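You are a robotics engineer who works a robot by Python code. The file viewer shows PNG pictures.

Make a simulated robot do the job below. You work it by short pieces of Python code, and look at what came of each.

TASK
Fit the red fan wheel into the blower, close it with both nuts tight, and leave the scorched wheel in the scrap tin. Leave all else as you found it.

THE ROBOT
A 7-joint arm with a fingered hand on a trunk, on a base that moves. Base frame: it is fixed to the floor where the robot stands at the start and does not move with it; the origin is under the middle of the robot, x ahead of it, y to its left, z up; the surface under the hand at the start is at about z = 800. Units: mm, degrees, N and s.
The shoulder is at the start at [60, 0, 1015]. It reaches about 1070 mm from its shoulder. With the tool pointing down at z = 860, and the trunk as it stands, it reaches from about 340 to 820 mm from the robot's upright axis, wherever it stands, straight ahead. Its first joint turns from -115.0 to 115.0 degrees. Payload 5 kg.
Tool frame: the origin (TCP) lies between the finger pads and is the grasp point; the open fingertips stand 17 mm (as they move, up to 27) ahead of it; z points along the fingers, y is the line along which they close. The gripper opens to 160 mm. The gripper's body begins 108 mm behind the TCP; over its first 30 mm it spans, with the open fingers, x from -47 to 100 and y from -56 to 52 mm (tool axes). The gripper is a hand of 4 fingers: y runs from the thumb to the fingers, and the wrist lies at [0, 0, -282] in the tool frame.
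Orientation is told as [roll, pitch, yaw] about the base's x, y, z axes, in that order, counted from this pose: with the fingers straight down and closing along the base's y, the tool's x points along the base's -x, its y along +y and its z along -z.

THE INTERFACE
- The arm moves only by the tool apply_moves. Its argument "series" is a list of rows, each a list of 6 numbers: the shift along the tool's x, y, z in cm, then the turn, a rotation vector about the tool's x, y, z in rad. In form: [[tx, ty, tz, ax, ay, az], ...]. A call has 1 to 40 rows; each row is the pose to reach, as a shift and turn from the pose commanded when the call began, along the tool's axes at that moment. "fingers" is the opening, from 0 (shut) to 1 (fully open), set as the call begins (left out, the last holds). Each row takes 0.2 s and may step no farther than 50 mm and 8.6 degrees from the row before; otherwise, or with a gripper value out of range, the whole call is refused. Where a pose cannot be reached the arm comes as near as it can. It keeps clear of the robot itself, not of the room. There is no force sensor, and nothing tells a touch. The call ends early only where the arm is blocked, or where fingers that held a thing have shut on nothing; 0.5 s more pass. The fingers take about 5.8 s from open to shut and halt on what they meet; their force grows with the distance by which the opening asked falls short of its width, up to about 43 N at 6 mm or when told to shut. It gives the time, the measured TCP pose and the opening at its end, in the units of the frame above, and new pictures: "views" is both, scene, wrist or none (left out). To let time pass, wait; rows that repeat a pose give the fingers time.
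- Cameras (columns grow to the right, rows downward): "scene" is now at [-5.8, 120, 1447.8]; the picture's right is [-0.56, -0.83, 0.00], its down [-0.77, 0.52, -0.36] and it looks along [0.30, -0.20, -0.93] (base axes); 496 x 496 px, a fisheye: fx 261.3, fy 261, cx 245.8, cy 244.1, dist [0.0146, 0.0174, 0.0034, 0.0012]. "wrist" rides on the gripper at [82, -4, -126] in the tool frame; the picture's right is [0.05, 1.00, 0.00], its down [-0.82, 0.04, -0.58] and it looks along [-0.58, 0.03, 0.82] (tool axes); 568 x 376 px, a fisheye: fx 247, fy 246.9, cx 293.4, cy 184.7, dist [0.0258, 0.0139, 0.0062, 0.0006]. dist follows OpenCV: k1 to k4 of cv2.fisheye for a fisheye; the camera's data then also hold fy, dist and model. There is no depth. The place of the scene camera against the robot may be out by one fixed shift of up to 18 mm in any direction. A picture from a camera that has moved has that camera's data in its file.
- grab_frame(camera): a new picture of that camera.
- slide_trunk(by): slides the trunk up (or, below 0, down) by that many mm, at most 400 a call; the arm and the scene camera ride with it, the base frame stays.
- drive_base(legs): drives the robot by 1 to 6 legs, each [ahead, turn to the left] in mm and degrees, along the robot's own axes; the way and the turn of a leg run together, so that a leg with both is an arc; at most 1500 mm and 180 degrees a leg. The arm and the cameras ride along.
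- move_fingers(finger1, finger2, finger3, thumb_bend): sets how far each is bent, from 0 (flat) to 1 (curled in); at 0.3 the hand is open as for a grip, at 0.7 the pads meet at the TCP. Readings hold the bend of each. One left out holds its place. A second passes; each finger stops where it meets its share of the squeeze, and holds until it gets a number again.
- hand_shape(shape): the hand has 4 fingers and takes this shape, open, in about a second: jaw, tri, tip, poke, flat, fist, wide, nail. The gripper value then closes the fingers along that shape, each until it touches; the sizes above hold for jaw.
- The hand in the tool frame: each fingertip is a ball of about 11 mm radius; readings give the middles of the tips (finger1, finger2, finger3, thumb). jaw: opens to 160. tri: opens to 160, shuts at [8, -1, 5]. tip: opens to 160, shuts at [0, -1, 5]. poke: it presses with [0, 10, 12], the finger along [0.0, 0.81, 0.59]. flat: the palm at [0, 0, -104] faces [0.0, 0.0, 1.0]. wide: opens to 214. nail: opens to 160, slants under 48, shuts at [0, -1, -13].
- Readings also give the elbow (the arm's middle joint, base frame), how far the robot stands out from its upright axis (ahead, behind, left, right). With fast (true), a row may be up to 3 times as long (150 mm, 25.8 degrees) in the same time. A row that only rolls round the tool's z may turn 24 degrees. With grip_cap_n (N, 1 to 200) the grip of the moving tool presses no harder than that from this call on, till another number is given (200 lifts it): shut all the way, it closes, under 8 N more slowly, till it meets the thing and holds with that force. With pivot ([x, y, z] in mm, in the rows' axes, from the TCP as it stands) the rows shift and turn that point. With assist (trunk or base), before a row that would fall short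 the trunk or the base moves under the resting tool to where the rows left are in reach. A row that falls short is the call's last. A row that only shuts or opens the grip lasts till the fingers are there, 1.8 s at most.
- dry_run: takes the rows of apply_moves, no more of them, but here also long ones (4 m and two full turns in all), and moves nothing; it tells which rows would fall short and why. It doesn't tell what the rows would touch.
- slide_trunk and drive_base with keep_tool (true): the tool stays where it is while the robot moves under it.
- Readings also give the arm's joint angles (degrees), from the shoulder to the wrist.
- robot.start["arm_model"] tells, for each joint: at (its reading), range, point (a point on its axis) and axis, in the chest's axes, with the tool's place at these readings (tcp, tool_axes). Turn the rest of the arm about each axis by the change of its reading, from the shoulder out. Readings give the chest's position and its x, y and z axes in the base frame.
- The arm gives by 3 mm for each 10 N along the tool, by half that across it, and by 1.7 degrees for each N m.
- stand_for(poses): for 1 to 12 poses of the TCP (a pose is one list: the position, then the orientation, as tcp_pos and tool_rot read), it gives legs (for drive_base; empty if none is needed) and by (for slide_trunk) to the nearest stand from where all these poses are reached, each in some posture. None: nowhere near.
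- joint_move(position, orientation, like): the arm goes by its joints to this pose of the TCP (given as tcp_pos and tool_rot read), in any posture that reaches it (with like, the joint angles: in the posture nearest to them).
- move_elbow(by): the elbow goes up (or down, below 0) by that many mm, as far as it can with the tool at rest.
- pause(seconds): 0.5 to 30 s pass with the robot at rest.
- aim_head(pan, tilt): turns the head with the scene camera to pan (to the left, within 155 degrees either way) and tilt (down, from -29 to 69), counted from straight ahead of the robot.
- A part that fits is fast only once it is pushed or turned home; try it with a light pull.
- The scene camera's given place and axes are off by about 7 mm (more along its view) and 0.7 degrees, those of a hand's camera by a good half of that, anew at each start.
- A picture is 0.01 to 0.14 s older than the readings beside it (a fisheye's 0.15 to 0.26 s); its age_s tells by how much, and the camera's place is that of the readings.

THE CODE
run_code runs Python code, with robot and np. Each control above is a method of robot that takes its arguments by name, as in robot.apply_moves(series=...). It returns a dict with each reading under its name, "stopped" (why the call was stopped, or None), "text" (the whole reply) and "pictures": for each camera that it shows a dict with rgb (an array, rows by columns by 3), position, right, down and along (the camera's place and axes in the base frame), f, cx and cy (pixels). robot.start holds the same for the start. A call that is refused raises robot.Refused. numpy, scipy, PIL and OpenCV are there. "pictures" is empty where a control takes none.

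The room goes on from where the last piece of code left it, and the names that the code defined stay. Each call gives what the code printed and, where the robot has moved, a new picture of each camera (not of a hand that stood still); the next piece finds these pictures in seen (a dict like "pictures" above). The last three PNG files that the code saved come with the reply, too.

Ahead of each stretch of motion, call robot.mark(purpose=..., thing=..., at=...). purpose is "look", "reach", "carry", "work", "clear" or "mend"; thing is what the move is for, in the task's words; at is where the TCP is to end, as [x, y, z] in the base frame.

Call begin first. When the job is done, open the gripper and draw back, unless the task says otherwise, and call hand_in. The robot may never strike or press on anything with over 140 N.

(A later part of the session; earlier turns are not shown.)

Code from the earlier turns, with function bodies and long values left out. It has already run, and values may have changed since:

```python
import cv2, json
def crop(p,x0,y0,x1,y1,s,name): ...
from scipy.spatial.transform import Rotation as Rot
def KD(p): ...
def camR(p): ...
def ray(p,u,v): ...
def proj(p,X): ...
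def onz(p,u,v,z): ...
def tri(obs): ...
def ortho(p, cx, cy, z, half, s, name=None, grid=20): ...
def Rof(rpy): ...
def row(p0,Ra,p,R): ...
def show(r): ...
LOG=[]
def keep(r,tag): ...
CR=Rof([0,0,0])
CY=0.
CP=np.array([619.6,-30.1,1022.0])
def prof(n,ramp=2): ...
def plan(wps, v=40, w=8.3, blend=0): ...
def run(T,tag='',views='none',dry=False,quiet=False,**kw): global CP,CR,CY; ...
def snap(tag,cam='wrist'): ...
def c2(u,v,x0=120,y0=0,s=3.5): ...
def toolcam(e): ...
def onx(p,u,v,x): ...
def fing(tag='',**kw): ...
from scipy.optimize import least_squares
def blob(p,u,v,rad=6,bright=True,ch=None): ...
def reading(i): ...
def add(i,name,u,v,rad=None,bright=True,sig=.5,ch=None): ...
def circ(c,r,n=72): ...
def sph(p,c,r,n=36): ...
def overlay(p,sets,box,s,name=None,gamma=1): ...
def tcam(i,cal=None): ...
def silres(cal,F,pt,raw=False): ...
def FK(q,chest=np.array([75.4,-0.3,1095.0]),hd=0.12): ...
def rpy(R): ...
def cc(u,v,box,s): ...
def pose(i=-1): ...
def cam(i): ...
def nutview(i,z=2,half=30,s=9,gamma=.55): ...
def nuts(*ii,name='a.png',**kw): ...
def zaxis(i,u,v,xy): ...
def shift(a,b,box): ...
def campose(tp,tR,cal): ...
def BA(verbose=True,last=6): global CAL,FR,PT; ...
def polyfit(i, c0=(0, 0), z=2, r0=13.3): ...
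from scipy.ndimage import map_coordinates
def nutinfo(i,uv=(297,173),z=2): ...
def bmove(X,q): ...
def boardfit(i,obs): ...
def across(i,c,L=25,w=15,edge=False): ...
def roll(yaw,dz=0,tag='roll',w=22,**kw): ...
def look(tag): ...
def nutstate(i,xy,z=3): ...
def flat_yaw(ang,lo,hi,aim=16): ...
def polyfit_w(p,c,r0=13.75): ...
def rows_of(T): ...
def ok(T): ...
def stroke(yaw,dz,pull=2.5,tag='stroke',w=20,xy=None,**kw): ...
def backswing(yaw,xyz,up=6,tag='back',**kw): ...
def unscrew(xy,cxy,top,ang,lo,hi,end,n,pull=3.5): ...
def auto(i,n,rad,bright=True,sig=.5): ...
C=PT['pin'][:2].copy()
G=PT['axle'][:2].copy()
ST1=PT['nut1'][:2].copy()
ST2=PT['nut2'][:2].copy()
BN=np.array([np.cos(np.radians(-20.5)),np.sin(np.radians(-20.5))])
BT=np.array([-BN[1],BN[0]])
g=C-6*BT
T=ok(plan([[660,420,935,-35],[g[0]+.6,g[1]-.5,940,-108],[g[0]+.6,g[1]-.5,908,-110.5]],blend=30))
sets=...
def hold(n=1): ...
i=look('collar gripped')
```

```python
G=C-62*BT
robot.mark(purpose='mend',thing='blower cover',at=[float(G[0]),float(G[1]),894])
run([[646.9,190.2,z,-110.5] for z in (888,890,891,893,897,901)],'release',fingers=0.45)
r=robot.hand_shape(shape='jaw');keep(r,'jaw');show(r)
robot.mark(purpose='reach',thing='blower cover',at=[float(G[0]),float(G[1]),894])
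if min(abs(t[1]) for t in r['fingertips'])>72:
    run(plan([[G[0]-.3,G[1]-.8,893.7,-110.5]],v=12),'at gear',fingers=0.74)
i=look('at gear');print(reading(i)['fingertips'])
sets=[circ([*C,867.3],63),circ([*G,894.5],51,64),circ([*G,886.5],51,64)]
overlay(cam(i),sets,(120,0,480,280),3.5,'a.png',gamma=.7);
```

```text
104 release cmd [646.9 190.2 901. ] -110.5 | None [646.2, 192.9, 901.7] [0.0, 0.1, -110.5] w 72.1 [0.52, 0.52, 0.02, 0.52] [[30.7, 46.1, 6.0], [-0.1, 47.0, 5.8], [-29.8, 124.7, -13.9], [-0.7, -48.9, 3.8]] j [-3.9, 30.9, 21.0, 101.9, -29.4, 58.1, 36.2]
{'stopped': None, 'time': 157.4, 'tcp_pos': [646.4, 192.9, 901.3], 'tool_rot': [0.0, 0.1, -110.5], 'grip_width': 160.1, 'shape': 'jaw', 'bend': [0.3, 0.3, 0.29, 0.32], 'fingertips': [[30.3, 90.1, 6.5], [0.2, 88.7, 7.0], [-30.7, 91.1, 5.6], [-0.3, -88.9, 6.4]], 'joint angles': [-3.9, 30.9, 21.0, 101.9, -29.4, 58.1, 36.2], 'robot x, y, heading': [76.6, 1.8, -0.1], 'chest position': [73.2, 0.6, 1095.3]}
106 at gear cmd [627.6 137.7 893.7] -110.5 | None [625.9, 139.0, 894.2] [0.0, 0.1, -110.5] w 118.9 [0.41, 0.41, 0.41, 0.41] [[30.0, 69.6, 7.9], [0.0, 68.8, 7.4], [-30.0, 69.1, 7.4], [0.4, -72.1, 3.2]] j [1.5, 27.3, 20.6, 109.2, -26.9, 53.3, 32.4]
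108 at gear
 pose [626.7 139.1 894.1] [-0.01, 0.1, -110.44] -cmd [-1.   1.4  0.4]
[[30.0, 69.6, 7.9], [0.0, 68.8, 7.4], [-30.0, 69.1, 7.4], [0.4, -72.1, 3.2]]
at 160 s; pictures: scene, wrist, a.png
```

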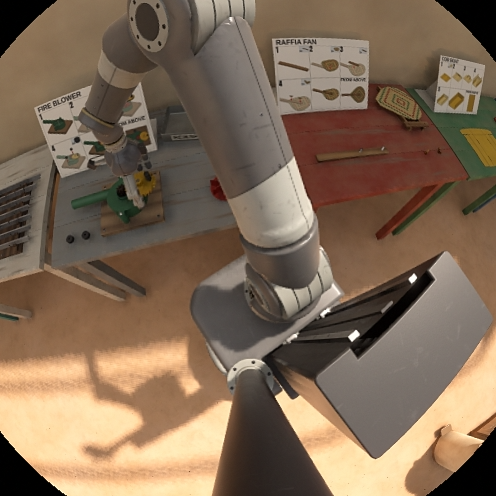

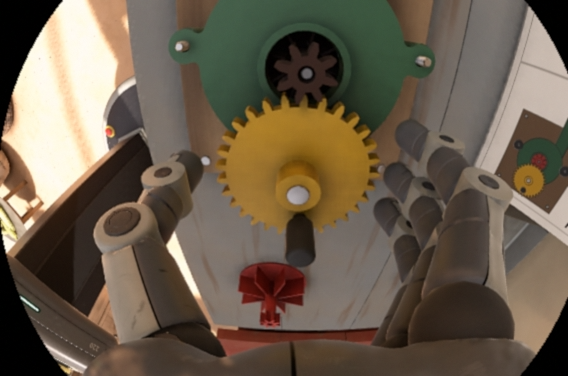

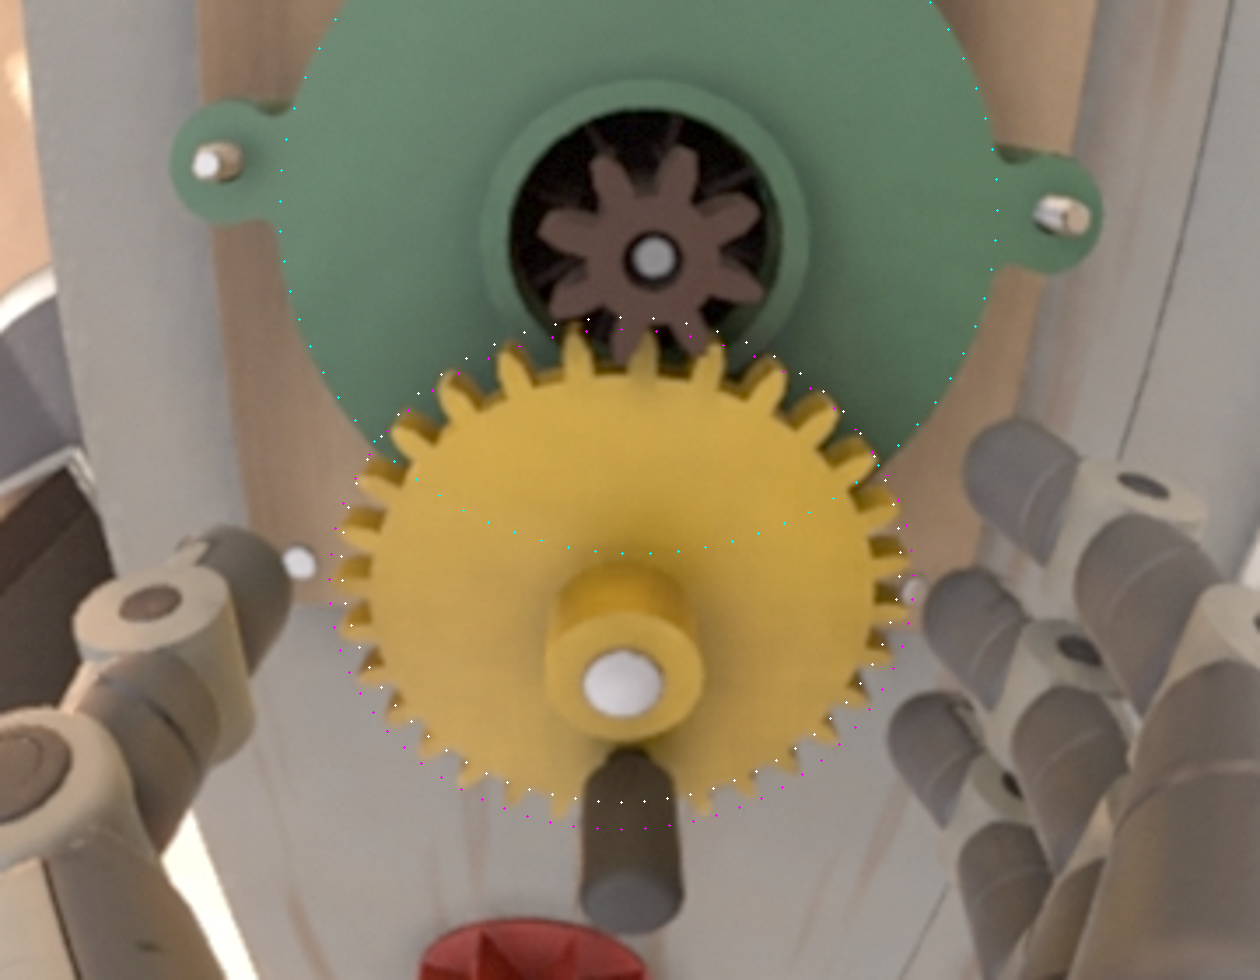

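```python
run(hold(1),'grip gear',fingers=0,grip_cap_n=25)
i=look('gear gripped');ICG=i;print(reading(i)['fingertips'],reading(i)['grip_width'])
overlay(cam(i),sets,(120,0,480,280),3.5,'a.png',gamma=.7);
```

```text
109 grip gear cmd [627.6 137.7 893.7] -110.5 | None [626.2, 139.4, 893.8] [0.0, 0.1, -110.5] w 87.5 [0.5, 0.46, 0.49, 0.48] [[30.5, 51.8, 6.2], [-0.7, 59.1, 7.0], [-30.0, 52.2, 6.2], [-0.7, -56.6, 4.7]] j [1.4, 27.3, 20.6, 109.2, -27.0, 53.3, 32.6]
111 gear gripped
 pose [626.3 139.  893.6] [-0.01, 0.1, -110.46] -cmd [-1.3  1.4 -0.1]
[[30.5, 51.8, 6.2], [-0.7, 59.1, 7.0], [-30.0, 52.2, 6.2], [-0.7, -56.6, 4.7]] 87.5
at 163 s; pictures: scene, wrist, a.png
```

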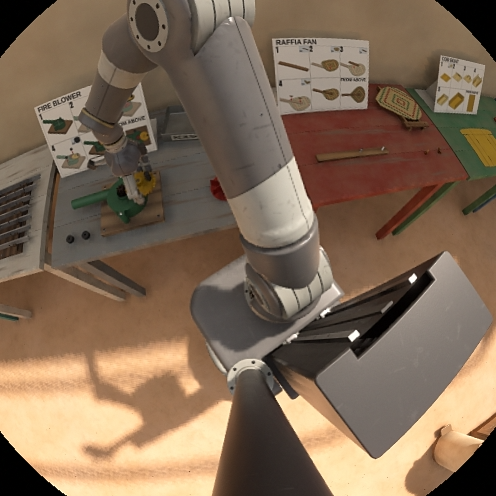

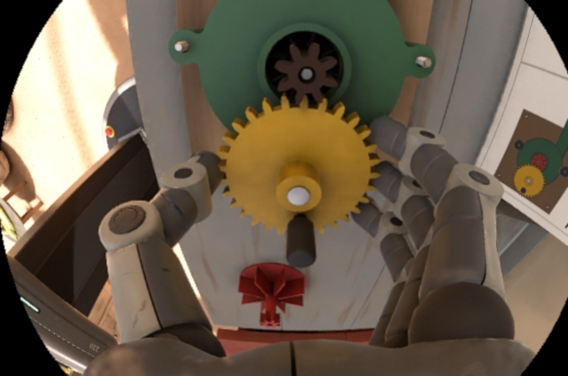

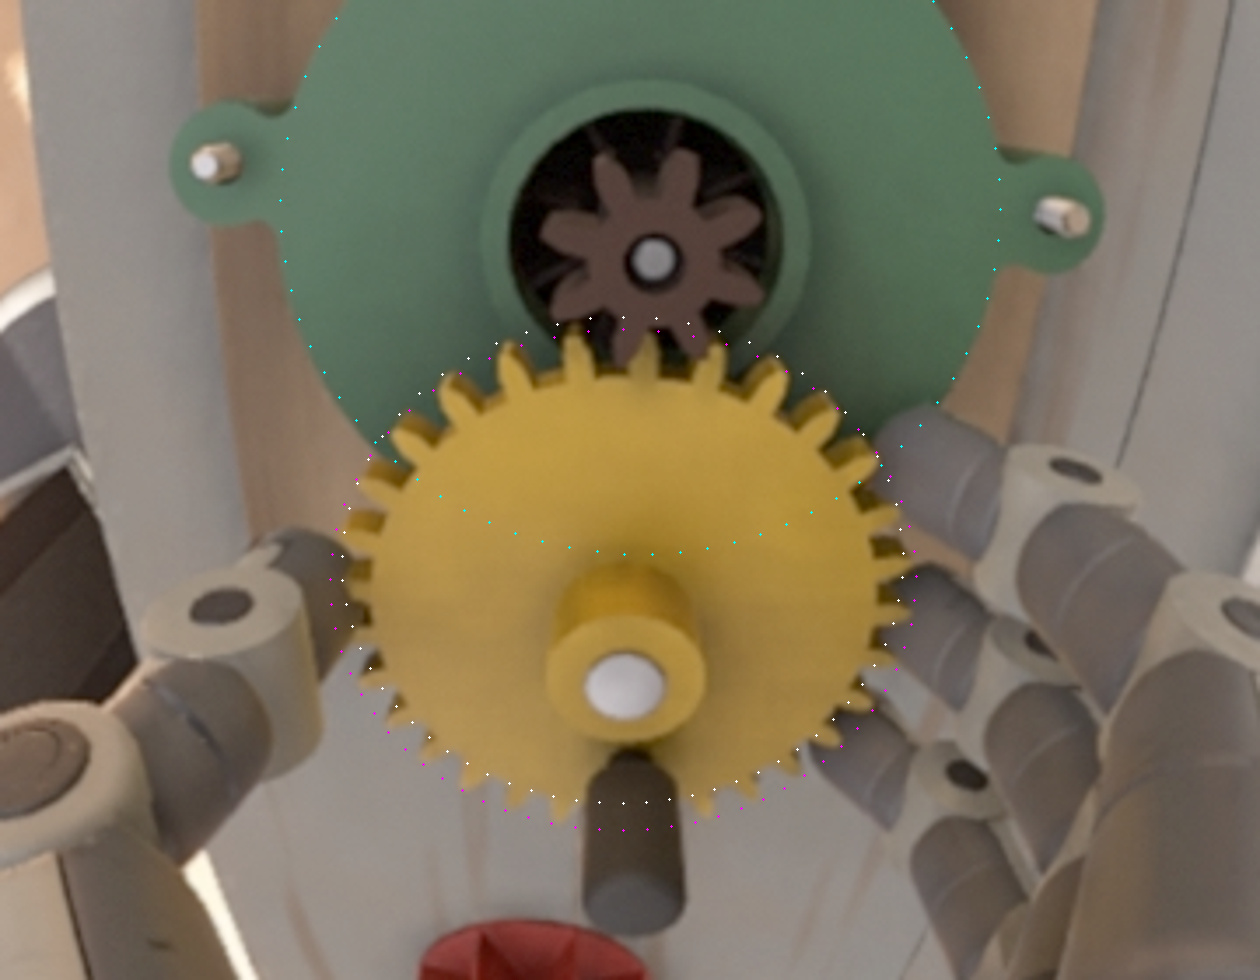

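```python
robot.mark(purpose='carry',thing='blower cover',at=[627,139,914])
run(plan([[CP[0],CP[1],CP[2]+20,CY]],v=5),'lift cover')
i=look('cover lifted');print(reading(i)['fingertips'],reading(i)['grip_width'])
def rel(X,i0,i1):
    p0,Ra=pose(i0);p1,Rb=pose(i1);return (np.array(X)-p0)@Ra@Rb.T+p1
sets=[circ([*C,867.3],63),circ([*G,894.5],50,64),circ([*ST1,867.3],10,20),circ([*ST2,867.3],10,20)]
overlay(cam(i),[rel(X,ICG,i) for X in sets],(120,0,480,280),3.5,'a.png',gamma=.7);
```

```text
112 lift cover cmd [627.6 137.7 913.7] -110.5 | None [624.8, 141.9, 911.2] [-0.5, 0.1, -110.2] w 81.0 [0.5, 0.48, 0.55, 0.49] [[30.3, 50.5, 6.2], [0.8, 54.5, 6.2], [-30.4, 41.1, 4.9], [-0.1, -55.8, 3.7]] j [1.7, 25.7, 21.2, 108.3, -26.5, 56.5, 30.5]
114 cover lifted
 pose [625.5 142.1 912.8] [-0.48, 0.19, -110.07] -cmd [-2.2  4.5 -0.9]
[[30.3, 50.5, 6.2], [0.2, 54.0, 7.4], [-30.3, 39.7, 5.0], [-0.1, -55.8, 3.7]] 80.8
at 165 s; pictures: scene, wrist, a.png
```

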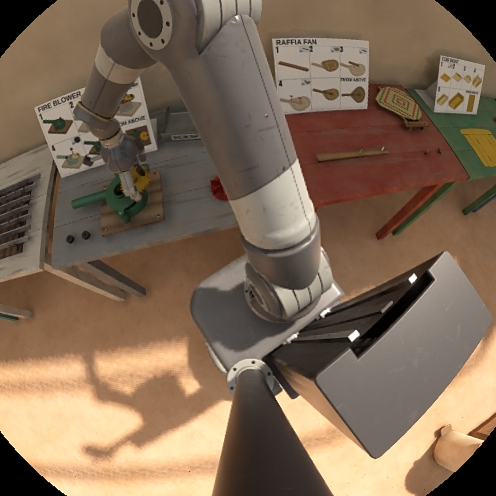

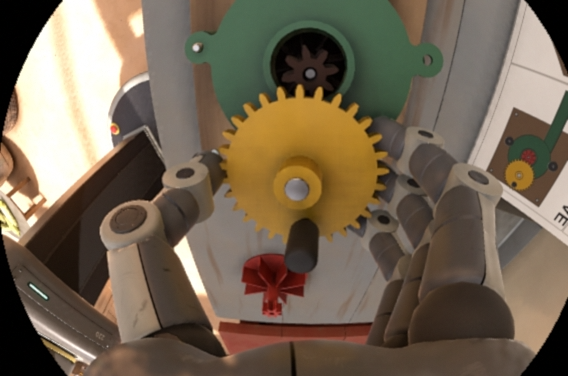

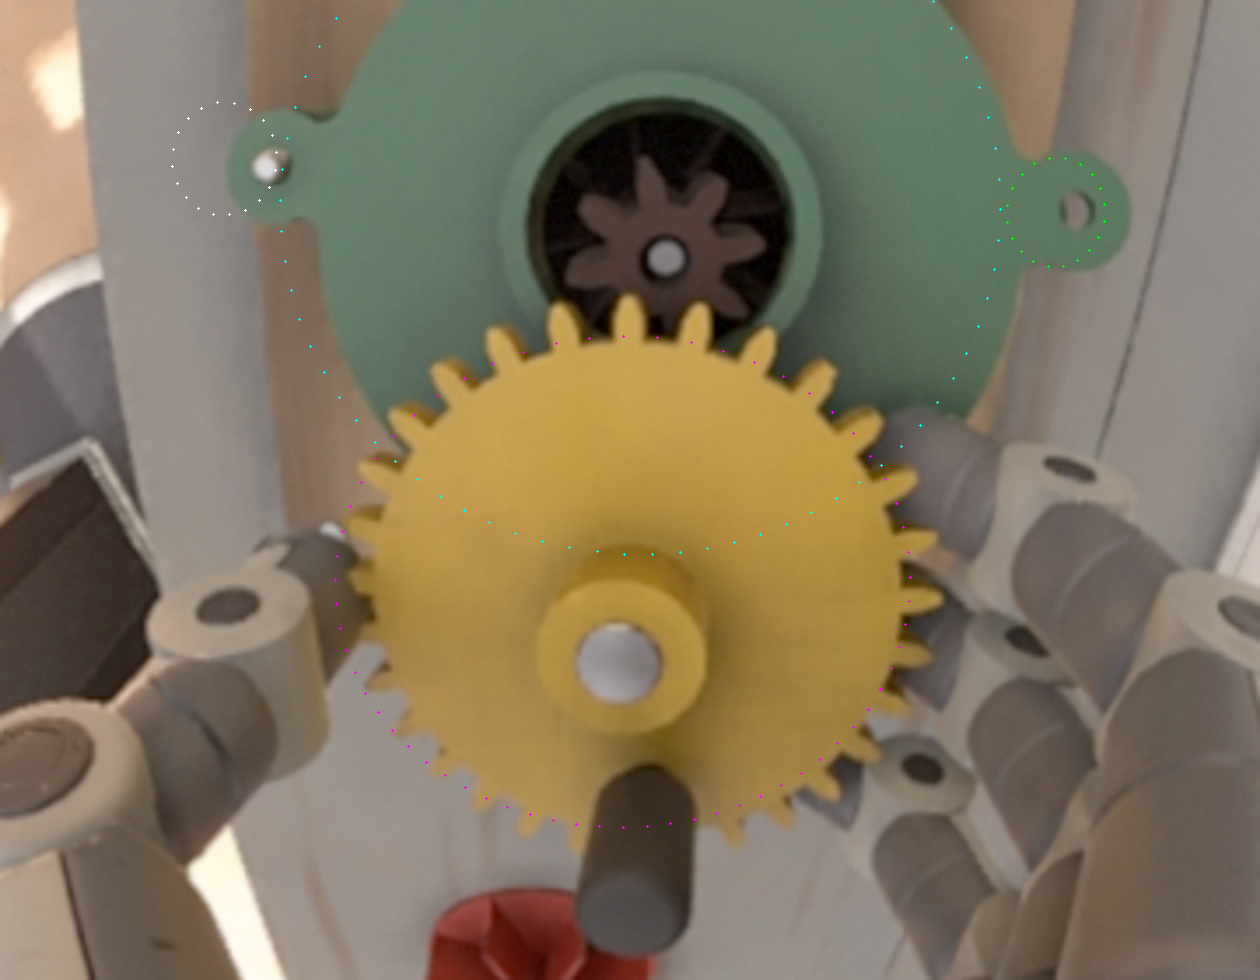

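```python
RB=np.array([[*BN,0],[*BT,0],[0,0,1]]).T;ZC=867.3
def arc(cx,cy,z,r,a0,a1,n):
    a=np.radians(np.linspace(a0,a1,n));N=np.stack([np.cos(a),np.sin(a),0*a],1);return np.array([cx,cy,z])+r*N,N
def edges(p,X,N,L=4):
    g=cv2.GaussianBlur(np.asarray(p['rgb']).astype(np.float32),(0,0),.6)
    uv=proj(p,X);Tn=proj(p,X+.3*N[1])-uv;nn=np.stack([Tn[:,1],-Tn[:,0]],1);nn/=np.linalg.norm(nn,axis=1)[:,None]
    s=np.arange(-L,L+.01,.1);Q=uv[:,None]+s[None,:,None]*nn[:,None]
    v=np.stack([map_coordinates(g[...,k],Q.reshape(-1,2)[:,::-1].T,order=3,mode='nearest') for k in range(3)],1).reshape(len(uv),len(s),3)
    d=np.linalg.norm(np.gradient(v,axis=1),axis=2)*10;k=d.argmax(1);w=d.max(1)
    good=(w>4)&(k>0)&(k<len(s)-1)&(uv[:,1]>2)&(uv[:,1]<373)
    return Q[np.arange(len(uv)),k],nn,good
H1=RB[:2,:2].T@(ST1-C);H2=RB[:2,:2].T@(ST2-C);print(H1,H2)
COV={'rim':[0,0,0,63.,[(-35,-3,10),(25,155,30),(183,215,10)]],'ear1':[*H1,0,10.,[(110,280,14)]],'ear2':[*H2,0,10.,[(-100,70,14)]],
     'cin':[0,0,12,21.,[(-30,210,30)]],'head':[0,-62,43,6.,[(0,345,24)]],'hub':[0,-62,41.5,12.3,[(20,160,14)]]}
def mpts(M,k):
    cx,cy,z,r,A=M[k];P=[arc(cx,cy,z,r,*a) for a in A];X=np.vstack([q[0] for q in P]);N=np.vstack([q[1] for q in P]);return X,np.cross([0,0,1],N)
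def fitcircle(frames,M,k,t,R,free=(0,1,2,3),L=3):
    for it in range(3):
        X,Tn=mpts(M,k);E=[(cam(i),)+edges(cam(i),X@R.T+t,(0,Tn@R.T),L) for i in frames];q0=np.array(M[k][:4],float)
        def f(d):
            q=q0.copy();q[list(free)]+=d;X=mpts({k:[*q,M[k][4]]},k)[0]@R.T+t
            return np.concatenate([(((proj(p,X)-e)*n).sum(1))[g] for p,e,n,g in E])
        s=least_squares(f,np.zeros(len(free)),loss='cauchy',f_scale=.5);q0[list(free)]+=s.x;M[k][:4]=list(q0)
    print(k,np.round(q0,2).tolist(),'rms',round(np.median(np.abs(s.fun)),2),len(s.fun))
T0=np.array([*C,ZC])
for k,fr in [('rim',(3,99,108,111)),('cin',(3,99,108,111)),('head',(3,99,108,89,71)),('hub',(3,99,108,111))]: fitcircle(fr,COV,k,T0,RB)
for k,fr in [('ear1',(99,108,111)),('ear2',(108,111))]:
    COV[k][2]=COV['rim'][2];fitcircle(fr,COV,k,T0,RB,free=(0,1,3))
def fitpose(p,M,t,R,Ls=(5,3,2,2),keys=None):
    X=np.vstack([mpts(M,k)[0] for k in (keys or M)]);Tn=np.vstack([mpts(M,k)[1] for k in (keys or M)])
    for L in Ls:
        e,n,g=edges(p,X@R.T+t,(0,Tn@R.T),L)
        f=lambda d:(((proj(p,X@(Rot.from_rotvec(d[3:],degrees=True).as_matrix()@R).T+t+d[:3])-e)*n).sum(1))[g]
        s=least_squares(f,np.zeros(6),loss='cauchy',f_scale=.5);t=t+s.x[:3];R=Rot.from_rotvec(s.x[3:],degrees=True).as_matrix()@R
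    return t,R,(round(np.median(np.abs(s.fun)),2),int(g.sum()))
def pnp(p,X,uv,t,R):
    X=np.array(X,float);s=least_squares(lambda d:(proj(p,X@(Rot.from_rotvec(d[3:],degrees=True).as_matrix()@R).T+t+d[:3])-uv).ravel(),np.zeros(6))
    return t+s.x[:3],Rot.from_rotvec(s.x[3:],degrees=True).as_matrix()@R
def covrep(i,t,R,name='a.png',box=(120,0,480,280),s=3.5,**kw):
    t,R,q=fitpose(cam(i),COV,t,R,**kw)
    print(i,'cover centre',t,'d(n,t,z)',RB.T@(t-T0),'rot about n,t,z',Rot.from_matrix(RB.T@R).as_rotvec(degrees=True),q)
    for k in ('ear1','ear2','head'): X=np.array(COV[k][:3]);print('  ',k,'d(n,t,z)',RB.T@(R@X+t-RB@X-T0))
    if name: overlay(cam(i),[mpts(COV,k)[0]@R.T+t for k in COV],box,s,name,gamma=.7)
    return t,R
covrep(111,T0,RB,'b.png')
b=(120,0);t,R=pnp(cam(114),[COV[k][:3] for k in ('ear1','ear2','cin','head')],[cc(*q,b,3.5) for q in [(276,166),(1078,211),(661,226),(618,662)]],T0+[0,0,10],RB)
TCv,RCv=covrep(114,t,R)
```

```text
[-73.   12.9] [73.2 13.1]
rim [-0.02, -0.46, 0.69, 63.34] rms 0.31 145
cin [0.04, -0.71, 12.57, 21.46] rms 0.2 120
head [-0.13, -62.28, 43.92, 5.92] rms 0.19 120
hub [0.1, -61.68, 43.13, 12.39] rms 0.23 55
ear1 [-72.35, 12.1, 0.69, 10.83] rms 0.18 42
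ear2 [72.09, 12.56, 0.69, 10.95] rms 0.11 27
111 cover centre [649.5 196.5 867.4] d(n,t,z) [-0.1 -0.2  0.1] rot about n,t,z [-0.1  0.   0.1] (np.float64(0.1), 122)
   ear1 d(n,t,z) [-0.1 -0.2  0.1]
   ear2 d(n,t,z) [-0.1 -0.1  0. ]
   head d(n,t,z) [-0.  -0.1  0.2]
114 cover centre [651.5 198.8 882.9] d(n,t,z) [ 0.9  2.8 15.6] rot about n,t,z [-9.4 -6.6  1.4] (np.float64(0.18), 121)
   ear1 d(n,t,z) [1.2 0.3 5.5]
   ear2 d(n,t,z) [ 0.2  5.1 21.7]
   head d(n,t,z) [-3.3 10.7 25. ]
at 165 s; pictures: b.png, a.png
```

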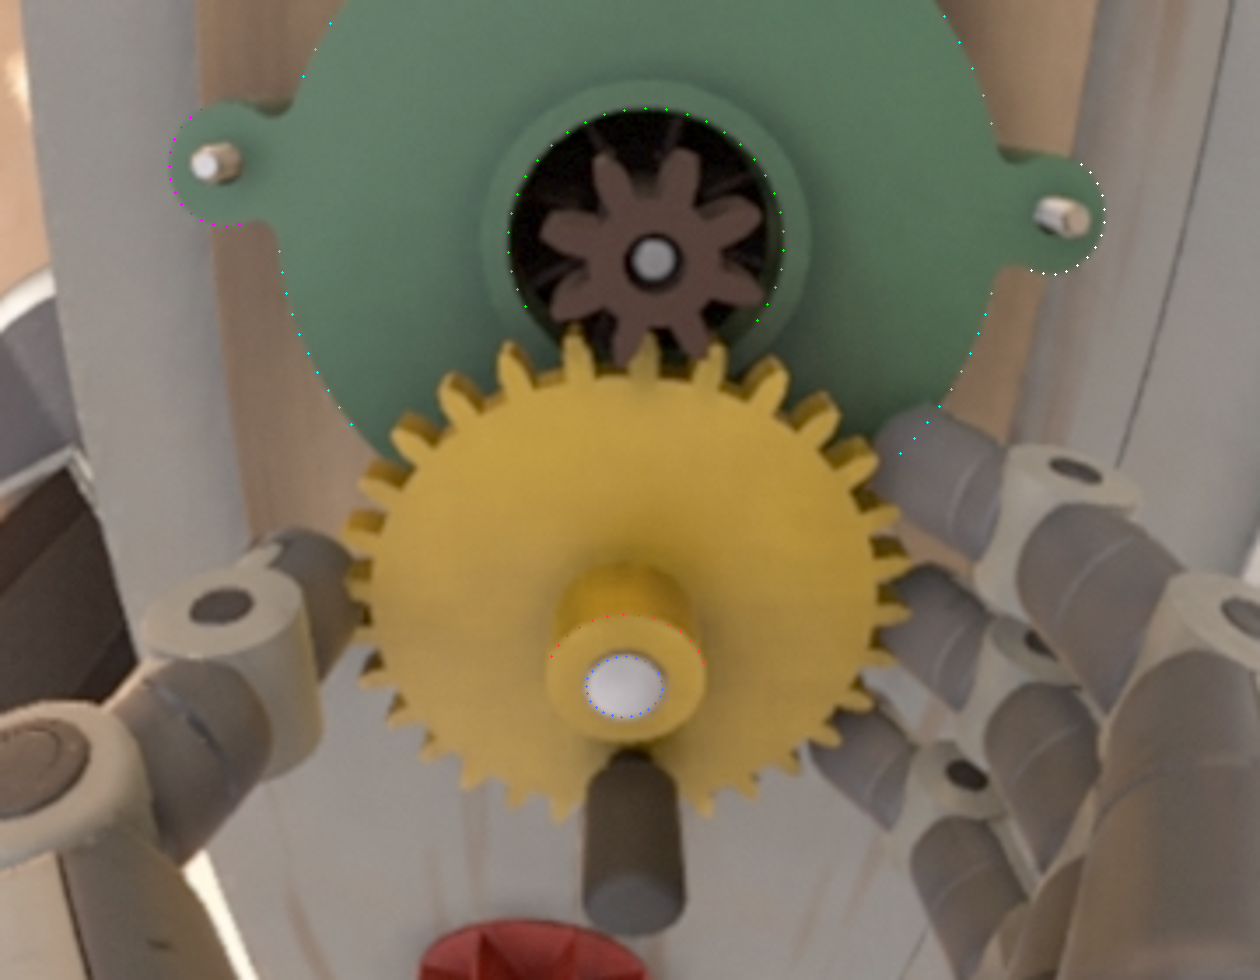

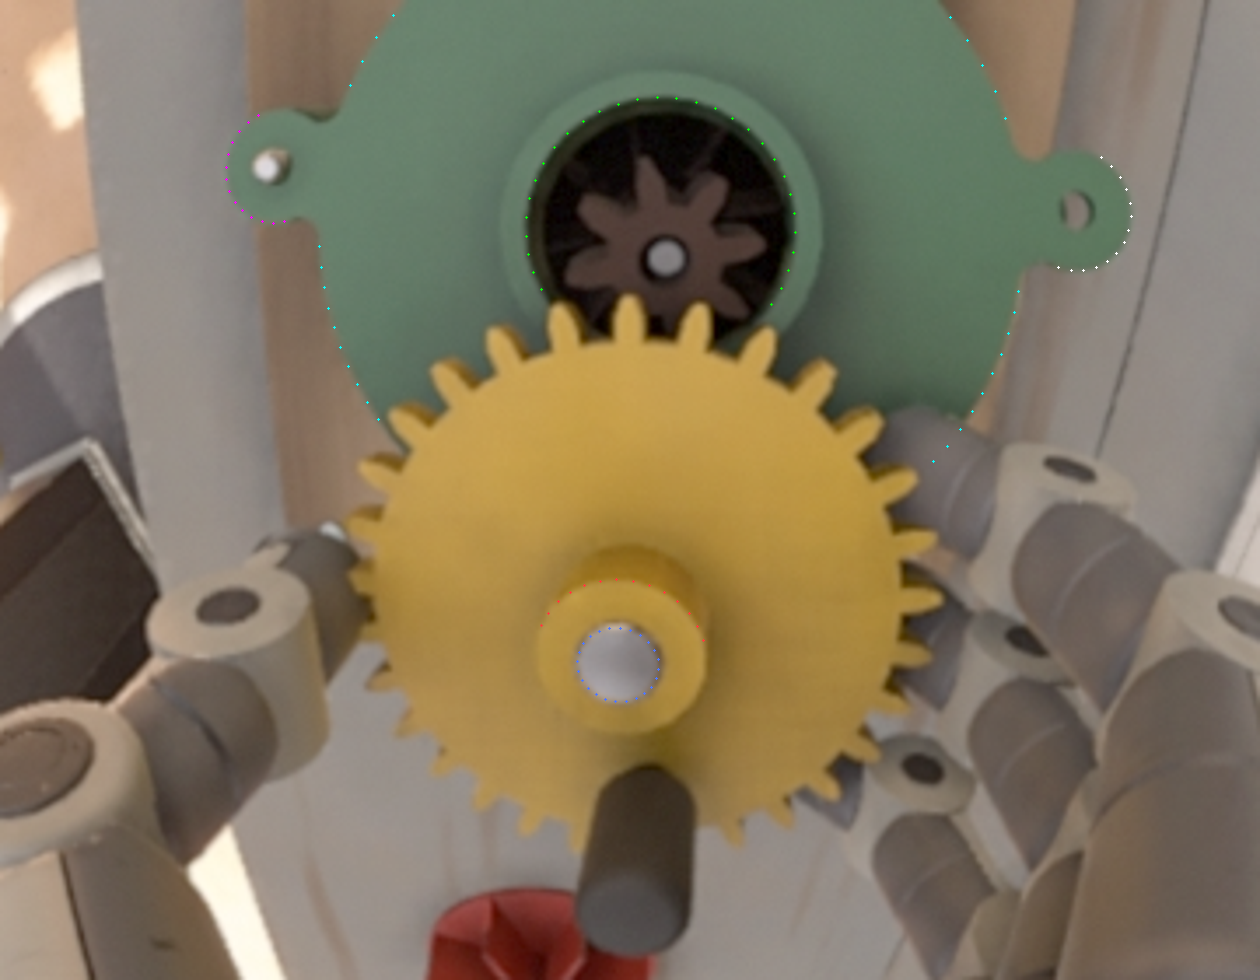

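```python
CT=np.zeros(2)
def Rq(q): return Rot.from_rotvec([q[4],q[5],0],degrees=True).as_matrix()@Rof([0,0,q[3]])
def qof(p,R,yaw0=None):
    yaw0=CY if yaw0 is None else yaw0
    z=-R[:,2];ax=np.cross([0,0,1],z);s=np.linalg.norm(ax);tv=ax/max(s,1e-12)*np.degrees(np.arctan2(s,z[2]))
    y=rpy(Rot.from_rotvec(-tv,degrees=True).as_matrix()@R)[2];y=yaw0+(y-yaw0+180)%360-180
    return np.r_[p,y,tv[:2]]
def cur(): return np.r_[CP,CY,CT]
def q6(q): q=np.array(q,float);return np.r_[q,np.zeros(6-len(q))]
def plan(wps,v=40,w=8.3,blend=0,start=None):
    Q=np.vstack([cur() if start is None else q6(start)]+[q6(q) for q in wps])
    if blend and len(Q)>2:
        out=[Q[0]]
        for i in range(1,len(Q)-1):
            a,b,c=Q[i-1],Q[i],Q[i+1]
            fa=min(.5,blend/max(np.linalg.norm((a-b)[:3]),1e-6));fc=min(.5,blend/max(np.linalg.norm((c-b)[:3]),1e-6))
            pa=b+(a-b)*fa;pc=b+(c-b)*fc
            for t in np.linspace(0,1,9): out.append((1-t)**2*pa+2*t*(1-t)*b+t*t*pc)
        Q=np.vstack(out+[Q[-1]])
    d=np.diff(Q,axis=0); L=np.maximum(np.linalg.norm(d[:,:3],axis=1)/v,np.linalg.norm(d[:,3:],axis=1)/w)+1e-9; S=np.r_[0,np.cumsum(L)]
    n=1
    while prof(n)[1]*S[-1]>1: n+=1
    s=prof(n)[0]*S[-1]
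    return np.stack([np.interp(s,S,Q[:,k]) for k in range(6)],1)
def rows_of(T):
    out=[]
    for t in T:
        t=q6(t);rv=Rot.from_matrix(CR.T@Rq(t)).as_rotvec();want=-np.radians(t[3]-CY);a=np.linalg.norm(rv)
        if np.abs(t[4:]).max()<1e-9 and np.abs(CT).max()<1e-9: rv=np.array([0,0,want])
        elif a>1e-6: rv=min((rv/a*(a+2*np.pi*k) for k in (-1,0,1)),key=lambda r:abs(r[2]-want)+np.linalg.norm(r[:2]))
        out.append(list(map(float,np.r_[CR.T@(t[:3]-CP)/10,rv])))
    return out
def run(T,tag='',quiet=False,**kw):
    global CP,CR,CY,CT
    T=np.array([q6(t) for t in T])
    r=robot.apply_moves(series=rows_of(T),**kw)
    CP=T[-1,:3].copy();CY=float(T[-1,3]);CT=T[-1,4:].copy();CR=Rq(T[-1]);keep(r,tag)
    if not quiet or r['stopped']: print(len(LOG)-1,tag,'cmd',cur(),'|',r['stopped'],r['tcp_pos'],r['tool_rot'],'w',r['grip_width'],r['fingertips'],'j7',r['joint angles'][6])
    if r['stopped'] or 'short' in r['text']: print(r['text']);raise Exception('stopped')
    return r
def hold(n=1): return np.tile(cur(),(n,1))
BIAS=np.array([-1.1,1.4,.3])
def handfor(i,tc,Rc,tt,Rt):
    p,R=pose(i);D=Rt@Rc.T;return qof(tt+D@(p-tc)-BIAS,D@R)
E1=np.array(COV['ear1'][:3])-[0,0,2];e1=TCv+RCv@E1;rv=Rot.from_matrix(RB@RCv.T).as_rotvec();rv[2]=0
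def covpath(s,dz): 
    Rt=Rot.from_rotvec(rv*s).as_matrix()@RCv;return handfor(114,TCv,RCv,e1+[0,0,dz]+np.r_[.8*BT,0]-Rt@E1,Rt)
T=np.array([covpath(s,dz) for s,dz in [(.05,0),(.2,.5),(.35,2),(.5,4),(.6,6)]]);print(T)
robot.mark(purpose='mend',thing='blower cover',at=T[-1,:3].tolist())
run(ok(T),'level cover')
i=look('level1');print(reading(i)['fingertips'])
def carry(t,R,i0,i1):
    D=pose(i1)[1]@pose(i0)[1].T;return rel(t,i0,i1),D@R
TCv,RCv=covrep(i,*carry(TCv,RCv,114,i),Ls=(8,6,4,3,2,2));ICV=i
```

```text
[[ 627.   141.1  911.5 -110.1    0.9    0.5]
 [ 627.3  140.   909.1 -110.1    2.6    1. ]
 [ 627.5  138.9  907.6 -110.1    4.2    1.4]
 [ 627.8  138.   906.6 -110.1    5.9    1.8]
 [ 627.9  137.4  906.6 -110.1    7.     2.1]]
115 level cover cmd [ 627.9  137.4  906.6 -110.1    7.     2.1] | None [626.3, 141.0, 905.8] [-4.3, 5.6, -109.9] w 80.1 [[29.7, 50.7, 6.0], [0.0, 55.2, 6.9], [-30.0, 38.4, 5.5], [0.1, -55.3, 4.1]] j7 22.5
117 level1
 pose [626.5 140.9 906.2] [-4.33, 5.58, -109.93] -cmd [-1.5  3.5 -0.4]
[[29.7, 50.7, 6.0], [0.0, 55.2, 6.9], [-30.0, 38.4, 5.5], [0.1, -55.3, 4.1]]
117 cover centre [651.7 199.5 879.6] d(n,t,z) [ 0.9  3.5 12.3] rot about n,t,z [-6.6 -3.7  2.6] (np.float64(0.12), 121)
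   ear1 d(n,t,z) [ 0.6 -0.   6.5]
   ear2 d(n,t,z) [ 0.1  6.9 15.3]
   head d(n,t,z) [ 0.5  8.9 19.2]
at 167 s; pictures: scene, wrist, a.png
```

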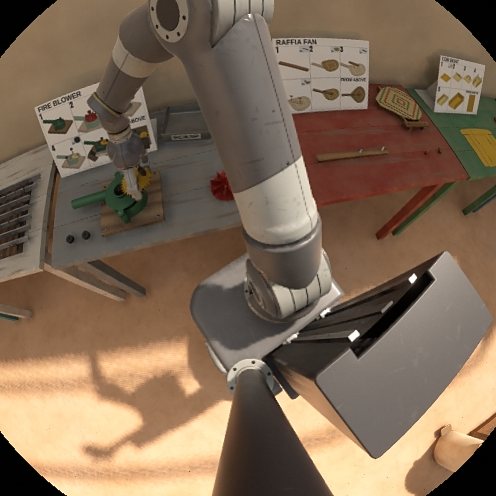

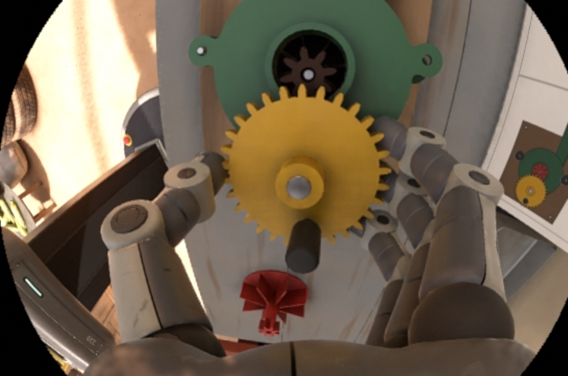

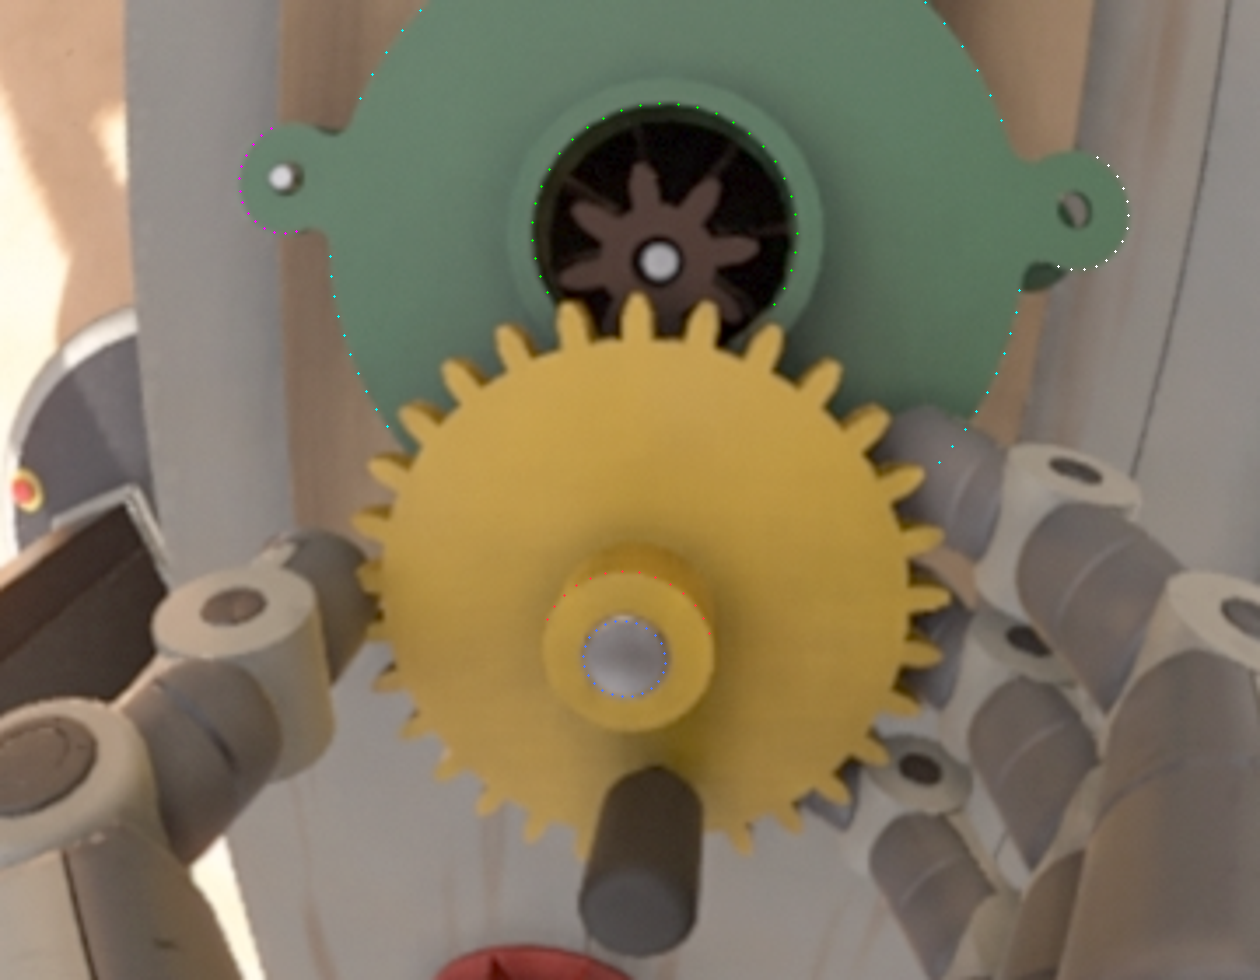

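```python
print('rot err',Rot.from_matrix(pose(ICV)[1]@CR.T).as_rotvec(degrees=True).round(2).tolist())
e1=TCv+RCv@E1;rv=Rot.from_matrix(RB@RCv.T).as_rotvec();rv[2]=0
def covpath(s,dz): 
    Rt=Rot.from_rotvec(rv*s).as_matrix()@RCv;return handfor(ICV,TCv,RCv,e1+[0,0,dz]+np.r_[.5*BT-.3*BN,0]-Rt@E1,Rt)
T=np.array([covpath(s,dz) for s,dz in [(.15,.5),(.4,2.5),(.65,5),(.9,8),(1.1,11),(1.15,14)]]);print(T)
run(ok(T),'level cover')
i=look('level2');print(reading(i)['fingertips'])
TCv,RCv=covrep(i,*carry(TCv,RCv,ICV,i),Ls=(8,6,4,3,2,2));ICV=i
```

```text
rot err [-0.27, 0.02, 0.35]
[[ 627.6  139.4  904.5 -109.7    7.8    2.4]
 [ 627.7  138.4  903.2 -109.7    9.7    2.6]
 [ 627.9  137.5  902.5 -109.7   11.6    2.9]
 [ 628.   136.8  902.2 -109.6   13.4    3.2]
 [ 628.1  136.2  902.5 -109.6   14.9    3.5]
 [ 628.1  136.1  904.9 -109.6   15.3    3.5]]
118 level cover cmd [ 628.1  136.1  904.9 -109.6   15.3    3.5] | None [627.4, 137.2, 904.4] [-8.9, 13.1, -110.5] w 78.1 [[30.1, 54.1, 6.2], [0.3, 55.0, 5.8], [-30.0, 38.4, 5.5], [0.1, -52.2, 3.3]] j7 12.1
120 level2
 pose [628.  137.  904.5] [-8.87, 13.03, -110.53] -cmd [-0.1  0.9 -0.4]
[[30.1, 54.1, 6.2], [0.3, 55.0, 5.8], [-30.0, 38.4, 5.5], [0.1, -52.2, 3.3]]
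120 cover centre [652.4 196.4 881.3] d(n,t,z) [ 2.6  0.8 14. ] rot about n,t,z [-4.6 -0.9  4.9] (np.float64(0.11), 124)
   ear1 d(n,t,z) [ 1.8 -5.5 12.2]
   ear2 d(n,t,z) [ 1.2  7.1 13.8]
   head d(n,t,z) [ 7.1  4.8 19. ]
at 169 s; pictures: scene, wrist, a.png
```

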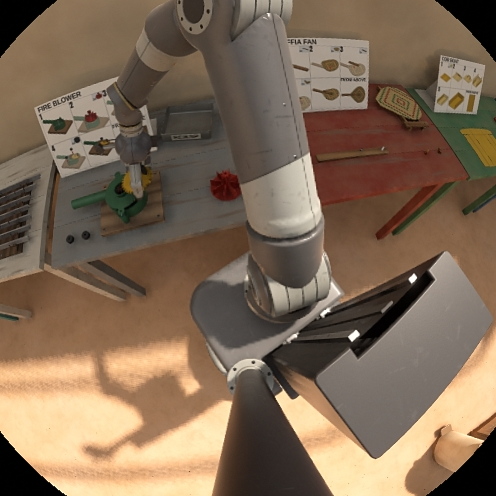

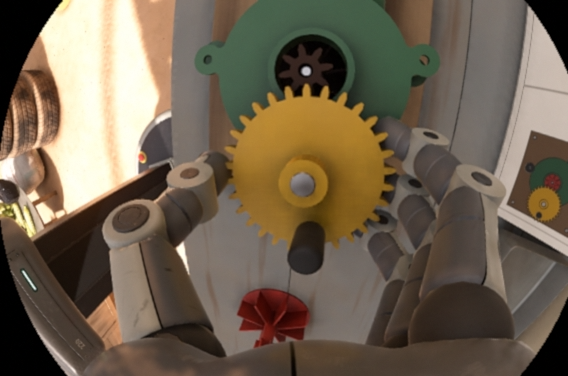

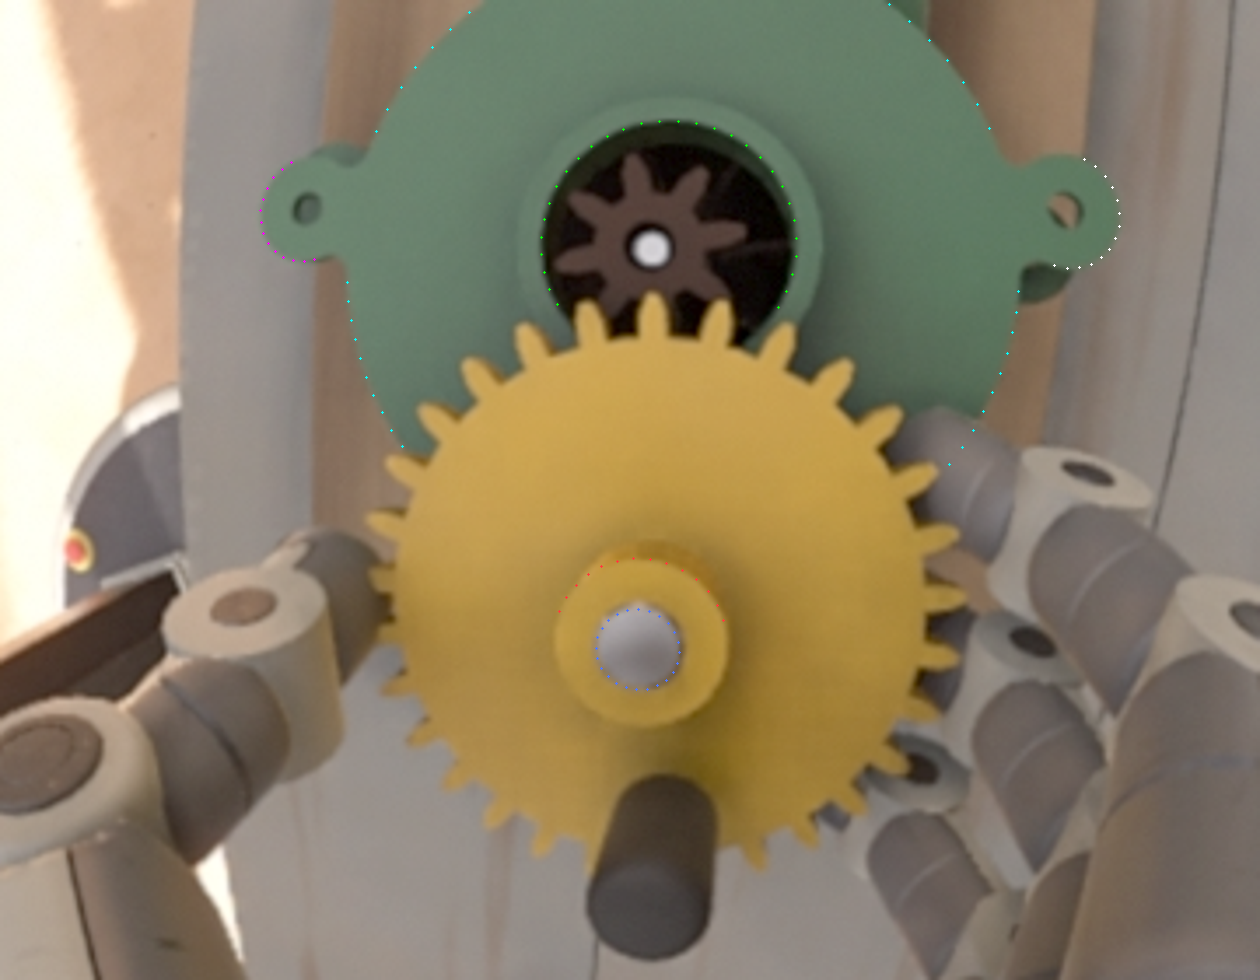

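```python
def inhand(t,R,i):
    p,Rh=pose(i);return Rh.T@(t-p),Rot.from_matrix(Rh.T@R@RB.T@Rof([0,0,-110.5])).as_rotvec(degrees=True)
print(inhand(TCv,RCv,ICV))
robot.mark(purpose='carry',thing='blower cover',at=[627,137,920])
run(plan([cur()+[-1.5,0,15,0,0,0]],v=6),'lift cover')
i=look('lift2');print(reading(i)['fingertips'])
TCv,RCv=covrep(i,*carry(TCv,RCv,ICV,i),Ls=(8,6,4,3,2,2));ICV=i
print(inhand(TCv,RCv,ICV))
```

```text
(array([57.4,  7.6, 36.3]), array([ -9.1, -18. ,  -3.7]))
121 lift cover cmd [ 626.6  136.1  919.9 -109.6   15.3    3.5] | None [626.0, 136.9, 919.3] [-8.6, 12.9, -110.5] w 75.3 [[29.8, 55.7, 6.0], [0.1, 50.1, 6.6], [-30.1, 38.3, 5.3], [-0.5, -50.0, 4.5]] j7 11.7
123 lift2
 pose [626.8 137.1 919.1] [-8.66, 12.92, -110.53] -cmd [ 0.2  1.  -0.8]
[[29.8, 55.7, 6.0], [-0.3, 51.1, 6.1], [-30.1, 38.3, 5.3], [-0.5, -50.0, 4.5]]
123 cover centre [648.1 197.1 897.6] d(n,t,z) [-1.7 -0.  30.3] rot about n,t,z [-3.6  1.3  5.6] (np.float64(0.61), 39)
   ear1 d(n,t,z) [-2.5 -7.1 31.3]
   ear2 d(n,t,z) [-3.2  6.9 27.7]
   head d(n,t,z) [ 5.3  3.2 34. ]
(array([57.3,  4.2, 35. ]), array([ -6.7, -16.9,  -4.2]))
at 170 s; pictures: scene, wrist, a.png
```

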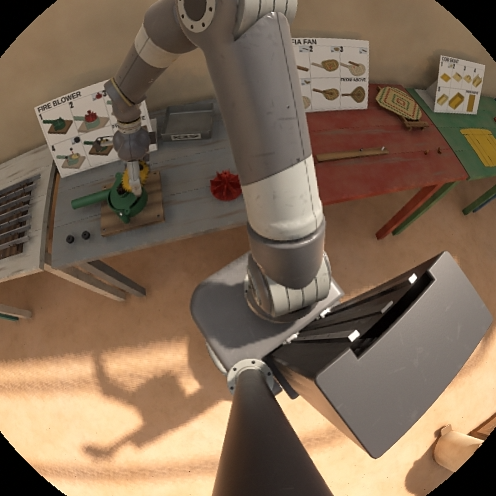

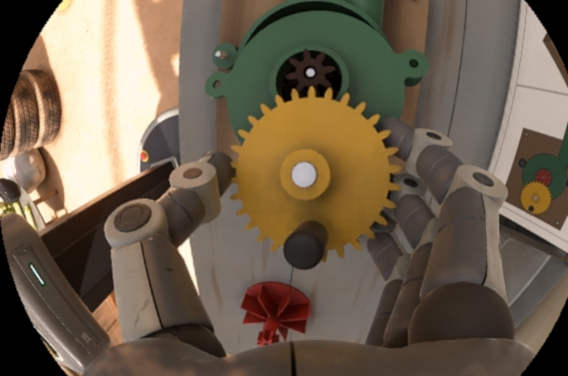

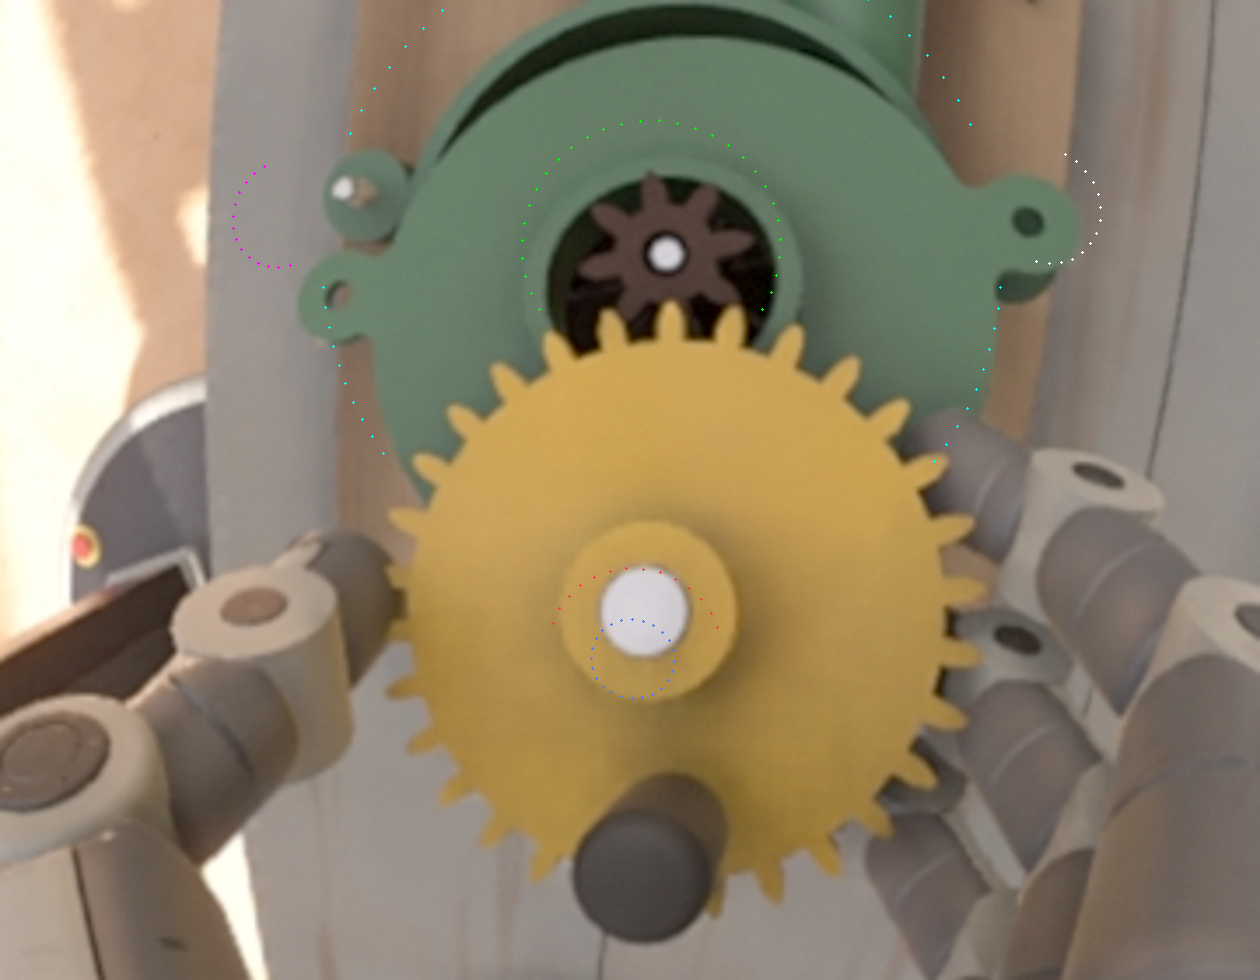

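```python
b=(120,0);t,R=pnp(cam(123),[COV[k][:3] for k in ('ear1','ear2','cin','head')],[cc(*q,b,3.5) for q in [(338,296),(1029,222),(662,279),(644,611)]],TCv,RCv)
TCv,RCv=covrep(123,t,R);ICV=123;print(inhand(TCv,RCv,ICV))
GC=np.array([0,-62,24.5])
print('gear centre (n,t,z)',RB.T@(RCv@GC+TCv-T0),'tcp',RB.T@(pose(123)[0]-T0))
rimb=circ([0,0,-3.3],63.3,24)@RCv.T+TCv;print('rim bottom z',rimb[:,2].round(1))
p,Rh=pose(123)
for k,f in enumerate(reading(123)['fingertips']):
    w=p+Rh@f;g=RCv.T@(w-TCv)-GC;print(k,'world ntz',RB.T@(w-T0),'gear frame',g,round(np.hypot(*g[:2]),1))
crop(seen['scene'],80,140,180,240,8,'b.png')
```

```text
123 cover centre [647.5 188.5 883.4] d(n,t,z) [ 0.8 -8.3 16.1] rot about n,t,z [-19.4  -4.9  10.6] (np.float64(0.2), 141)
   ear1 d(n,t,z) [  0.2 -23.1   8.2]
   ear2 d(n,t,z) [-2.8  5.  15.6]
   head d(n,t,z) [ 6.1 10.4 34.5]
(array([46. ,  8.4, 46.5]), array([-12.1, -33.1,  -8.8]))
gear centre (n,t,z) [  8.3 -57.9  60.1] tcp [ -0.6 -63.7  51.8]
rim bottom z [883.6 878.  872.5 867.5 863.5 860.5 858.9 858.8 860.1 862.8 866.7 871.5
 877.  882.6 888.1 893.  897.1 900.1 901.7 901.8 900.5 897.8 893.9 889. ]
0 world ntz [ 53.6 -31.5  44.5] gear frame [ 48.7  22.1 -11.3] 53.5
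1 world ntz [ 49.  -61.   38.4] gear frame [ 38.2  -2.3 -26.1] 38.2
2 world ntz [ 36.5 -90.6  34.3] gear frame [ 19.9 -26.4 -37.9] 33.0
3 world ntz [-50.7 -64.9  54.7] gear frame [-59.4   5.1  -0.5] 59.6
at 170 s; pictures: a.png, b.png
```

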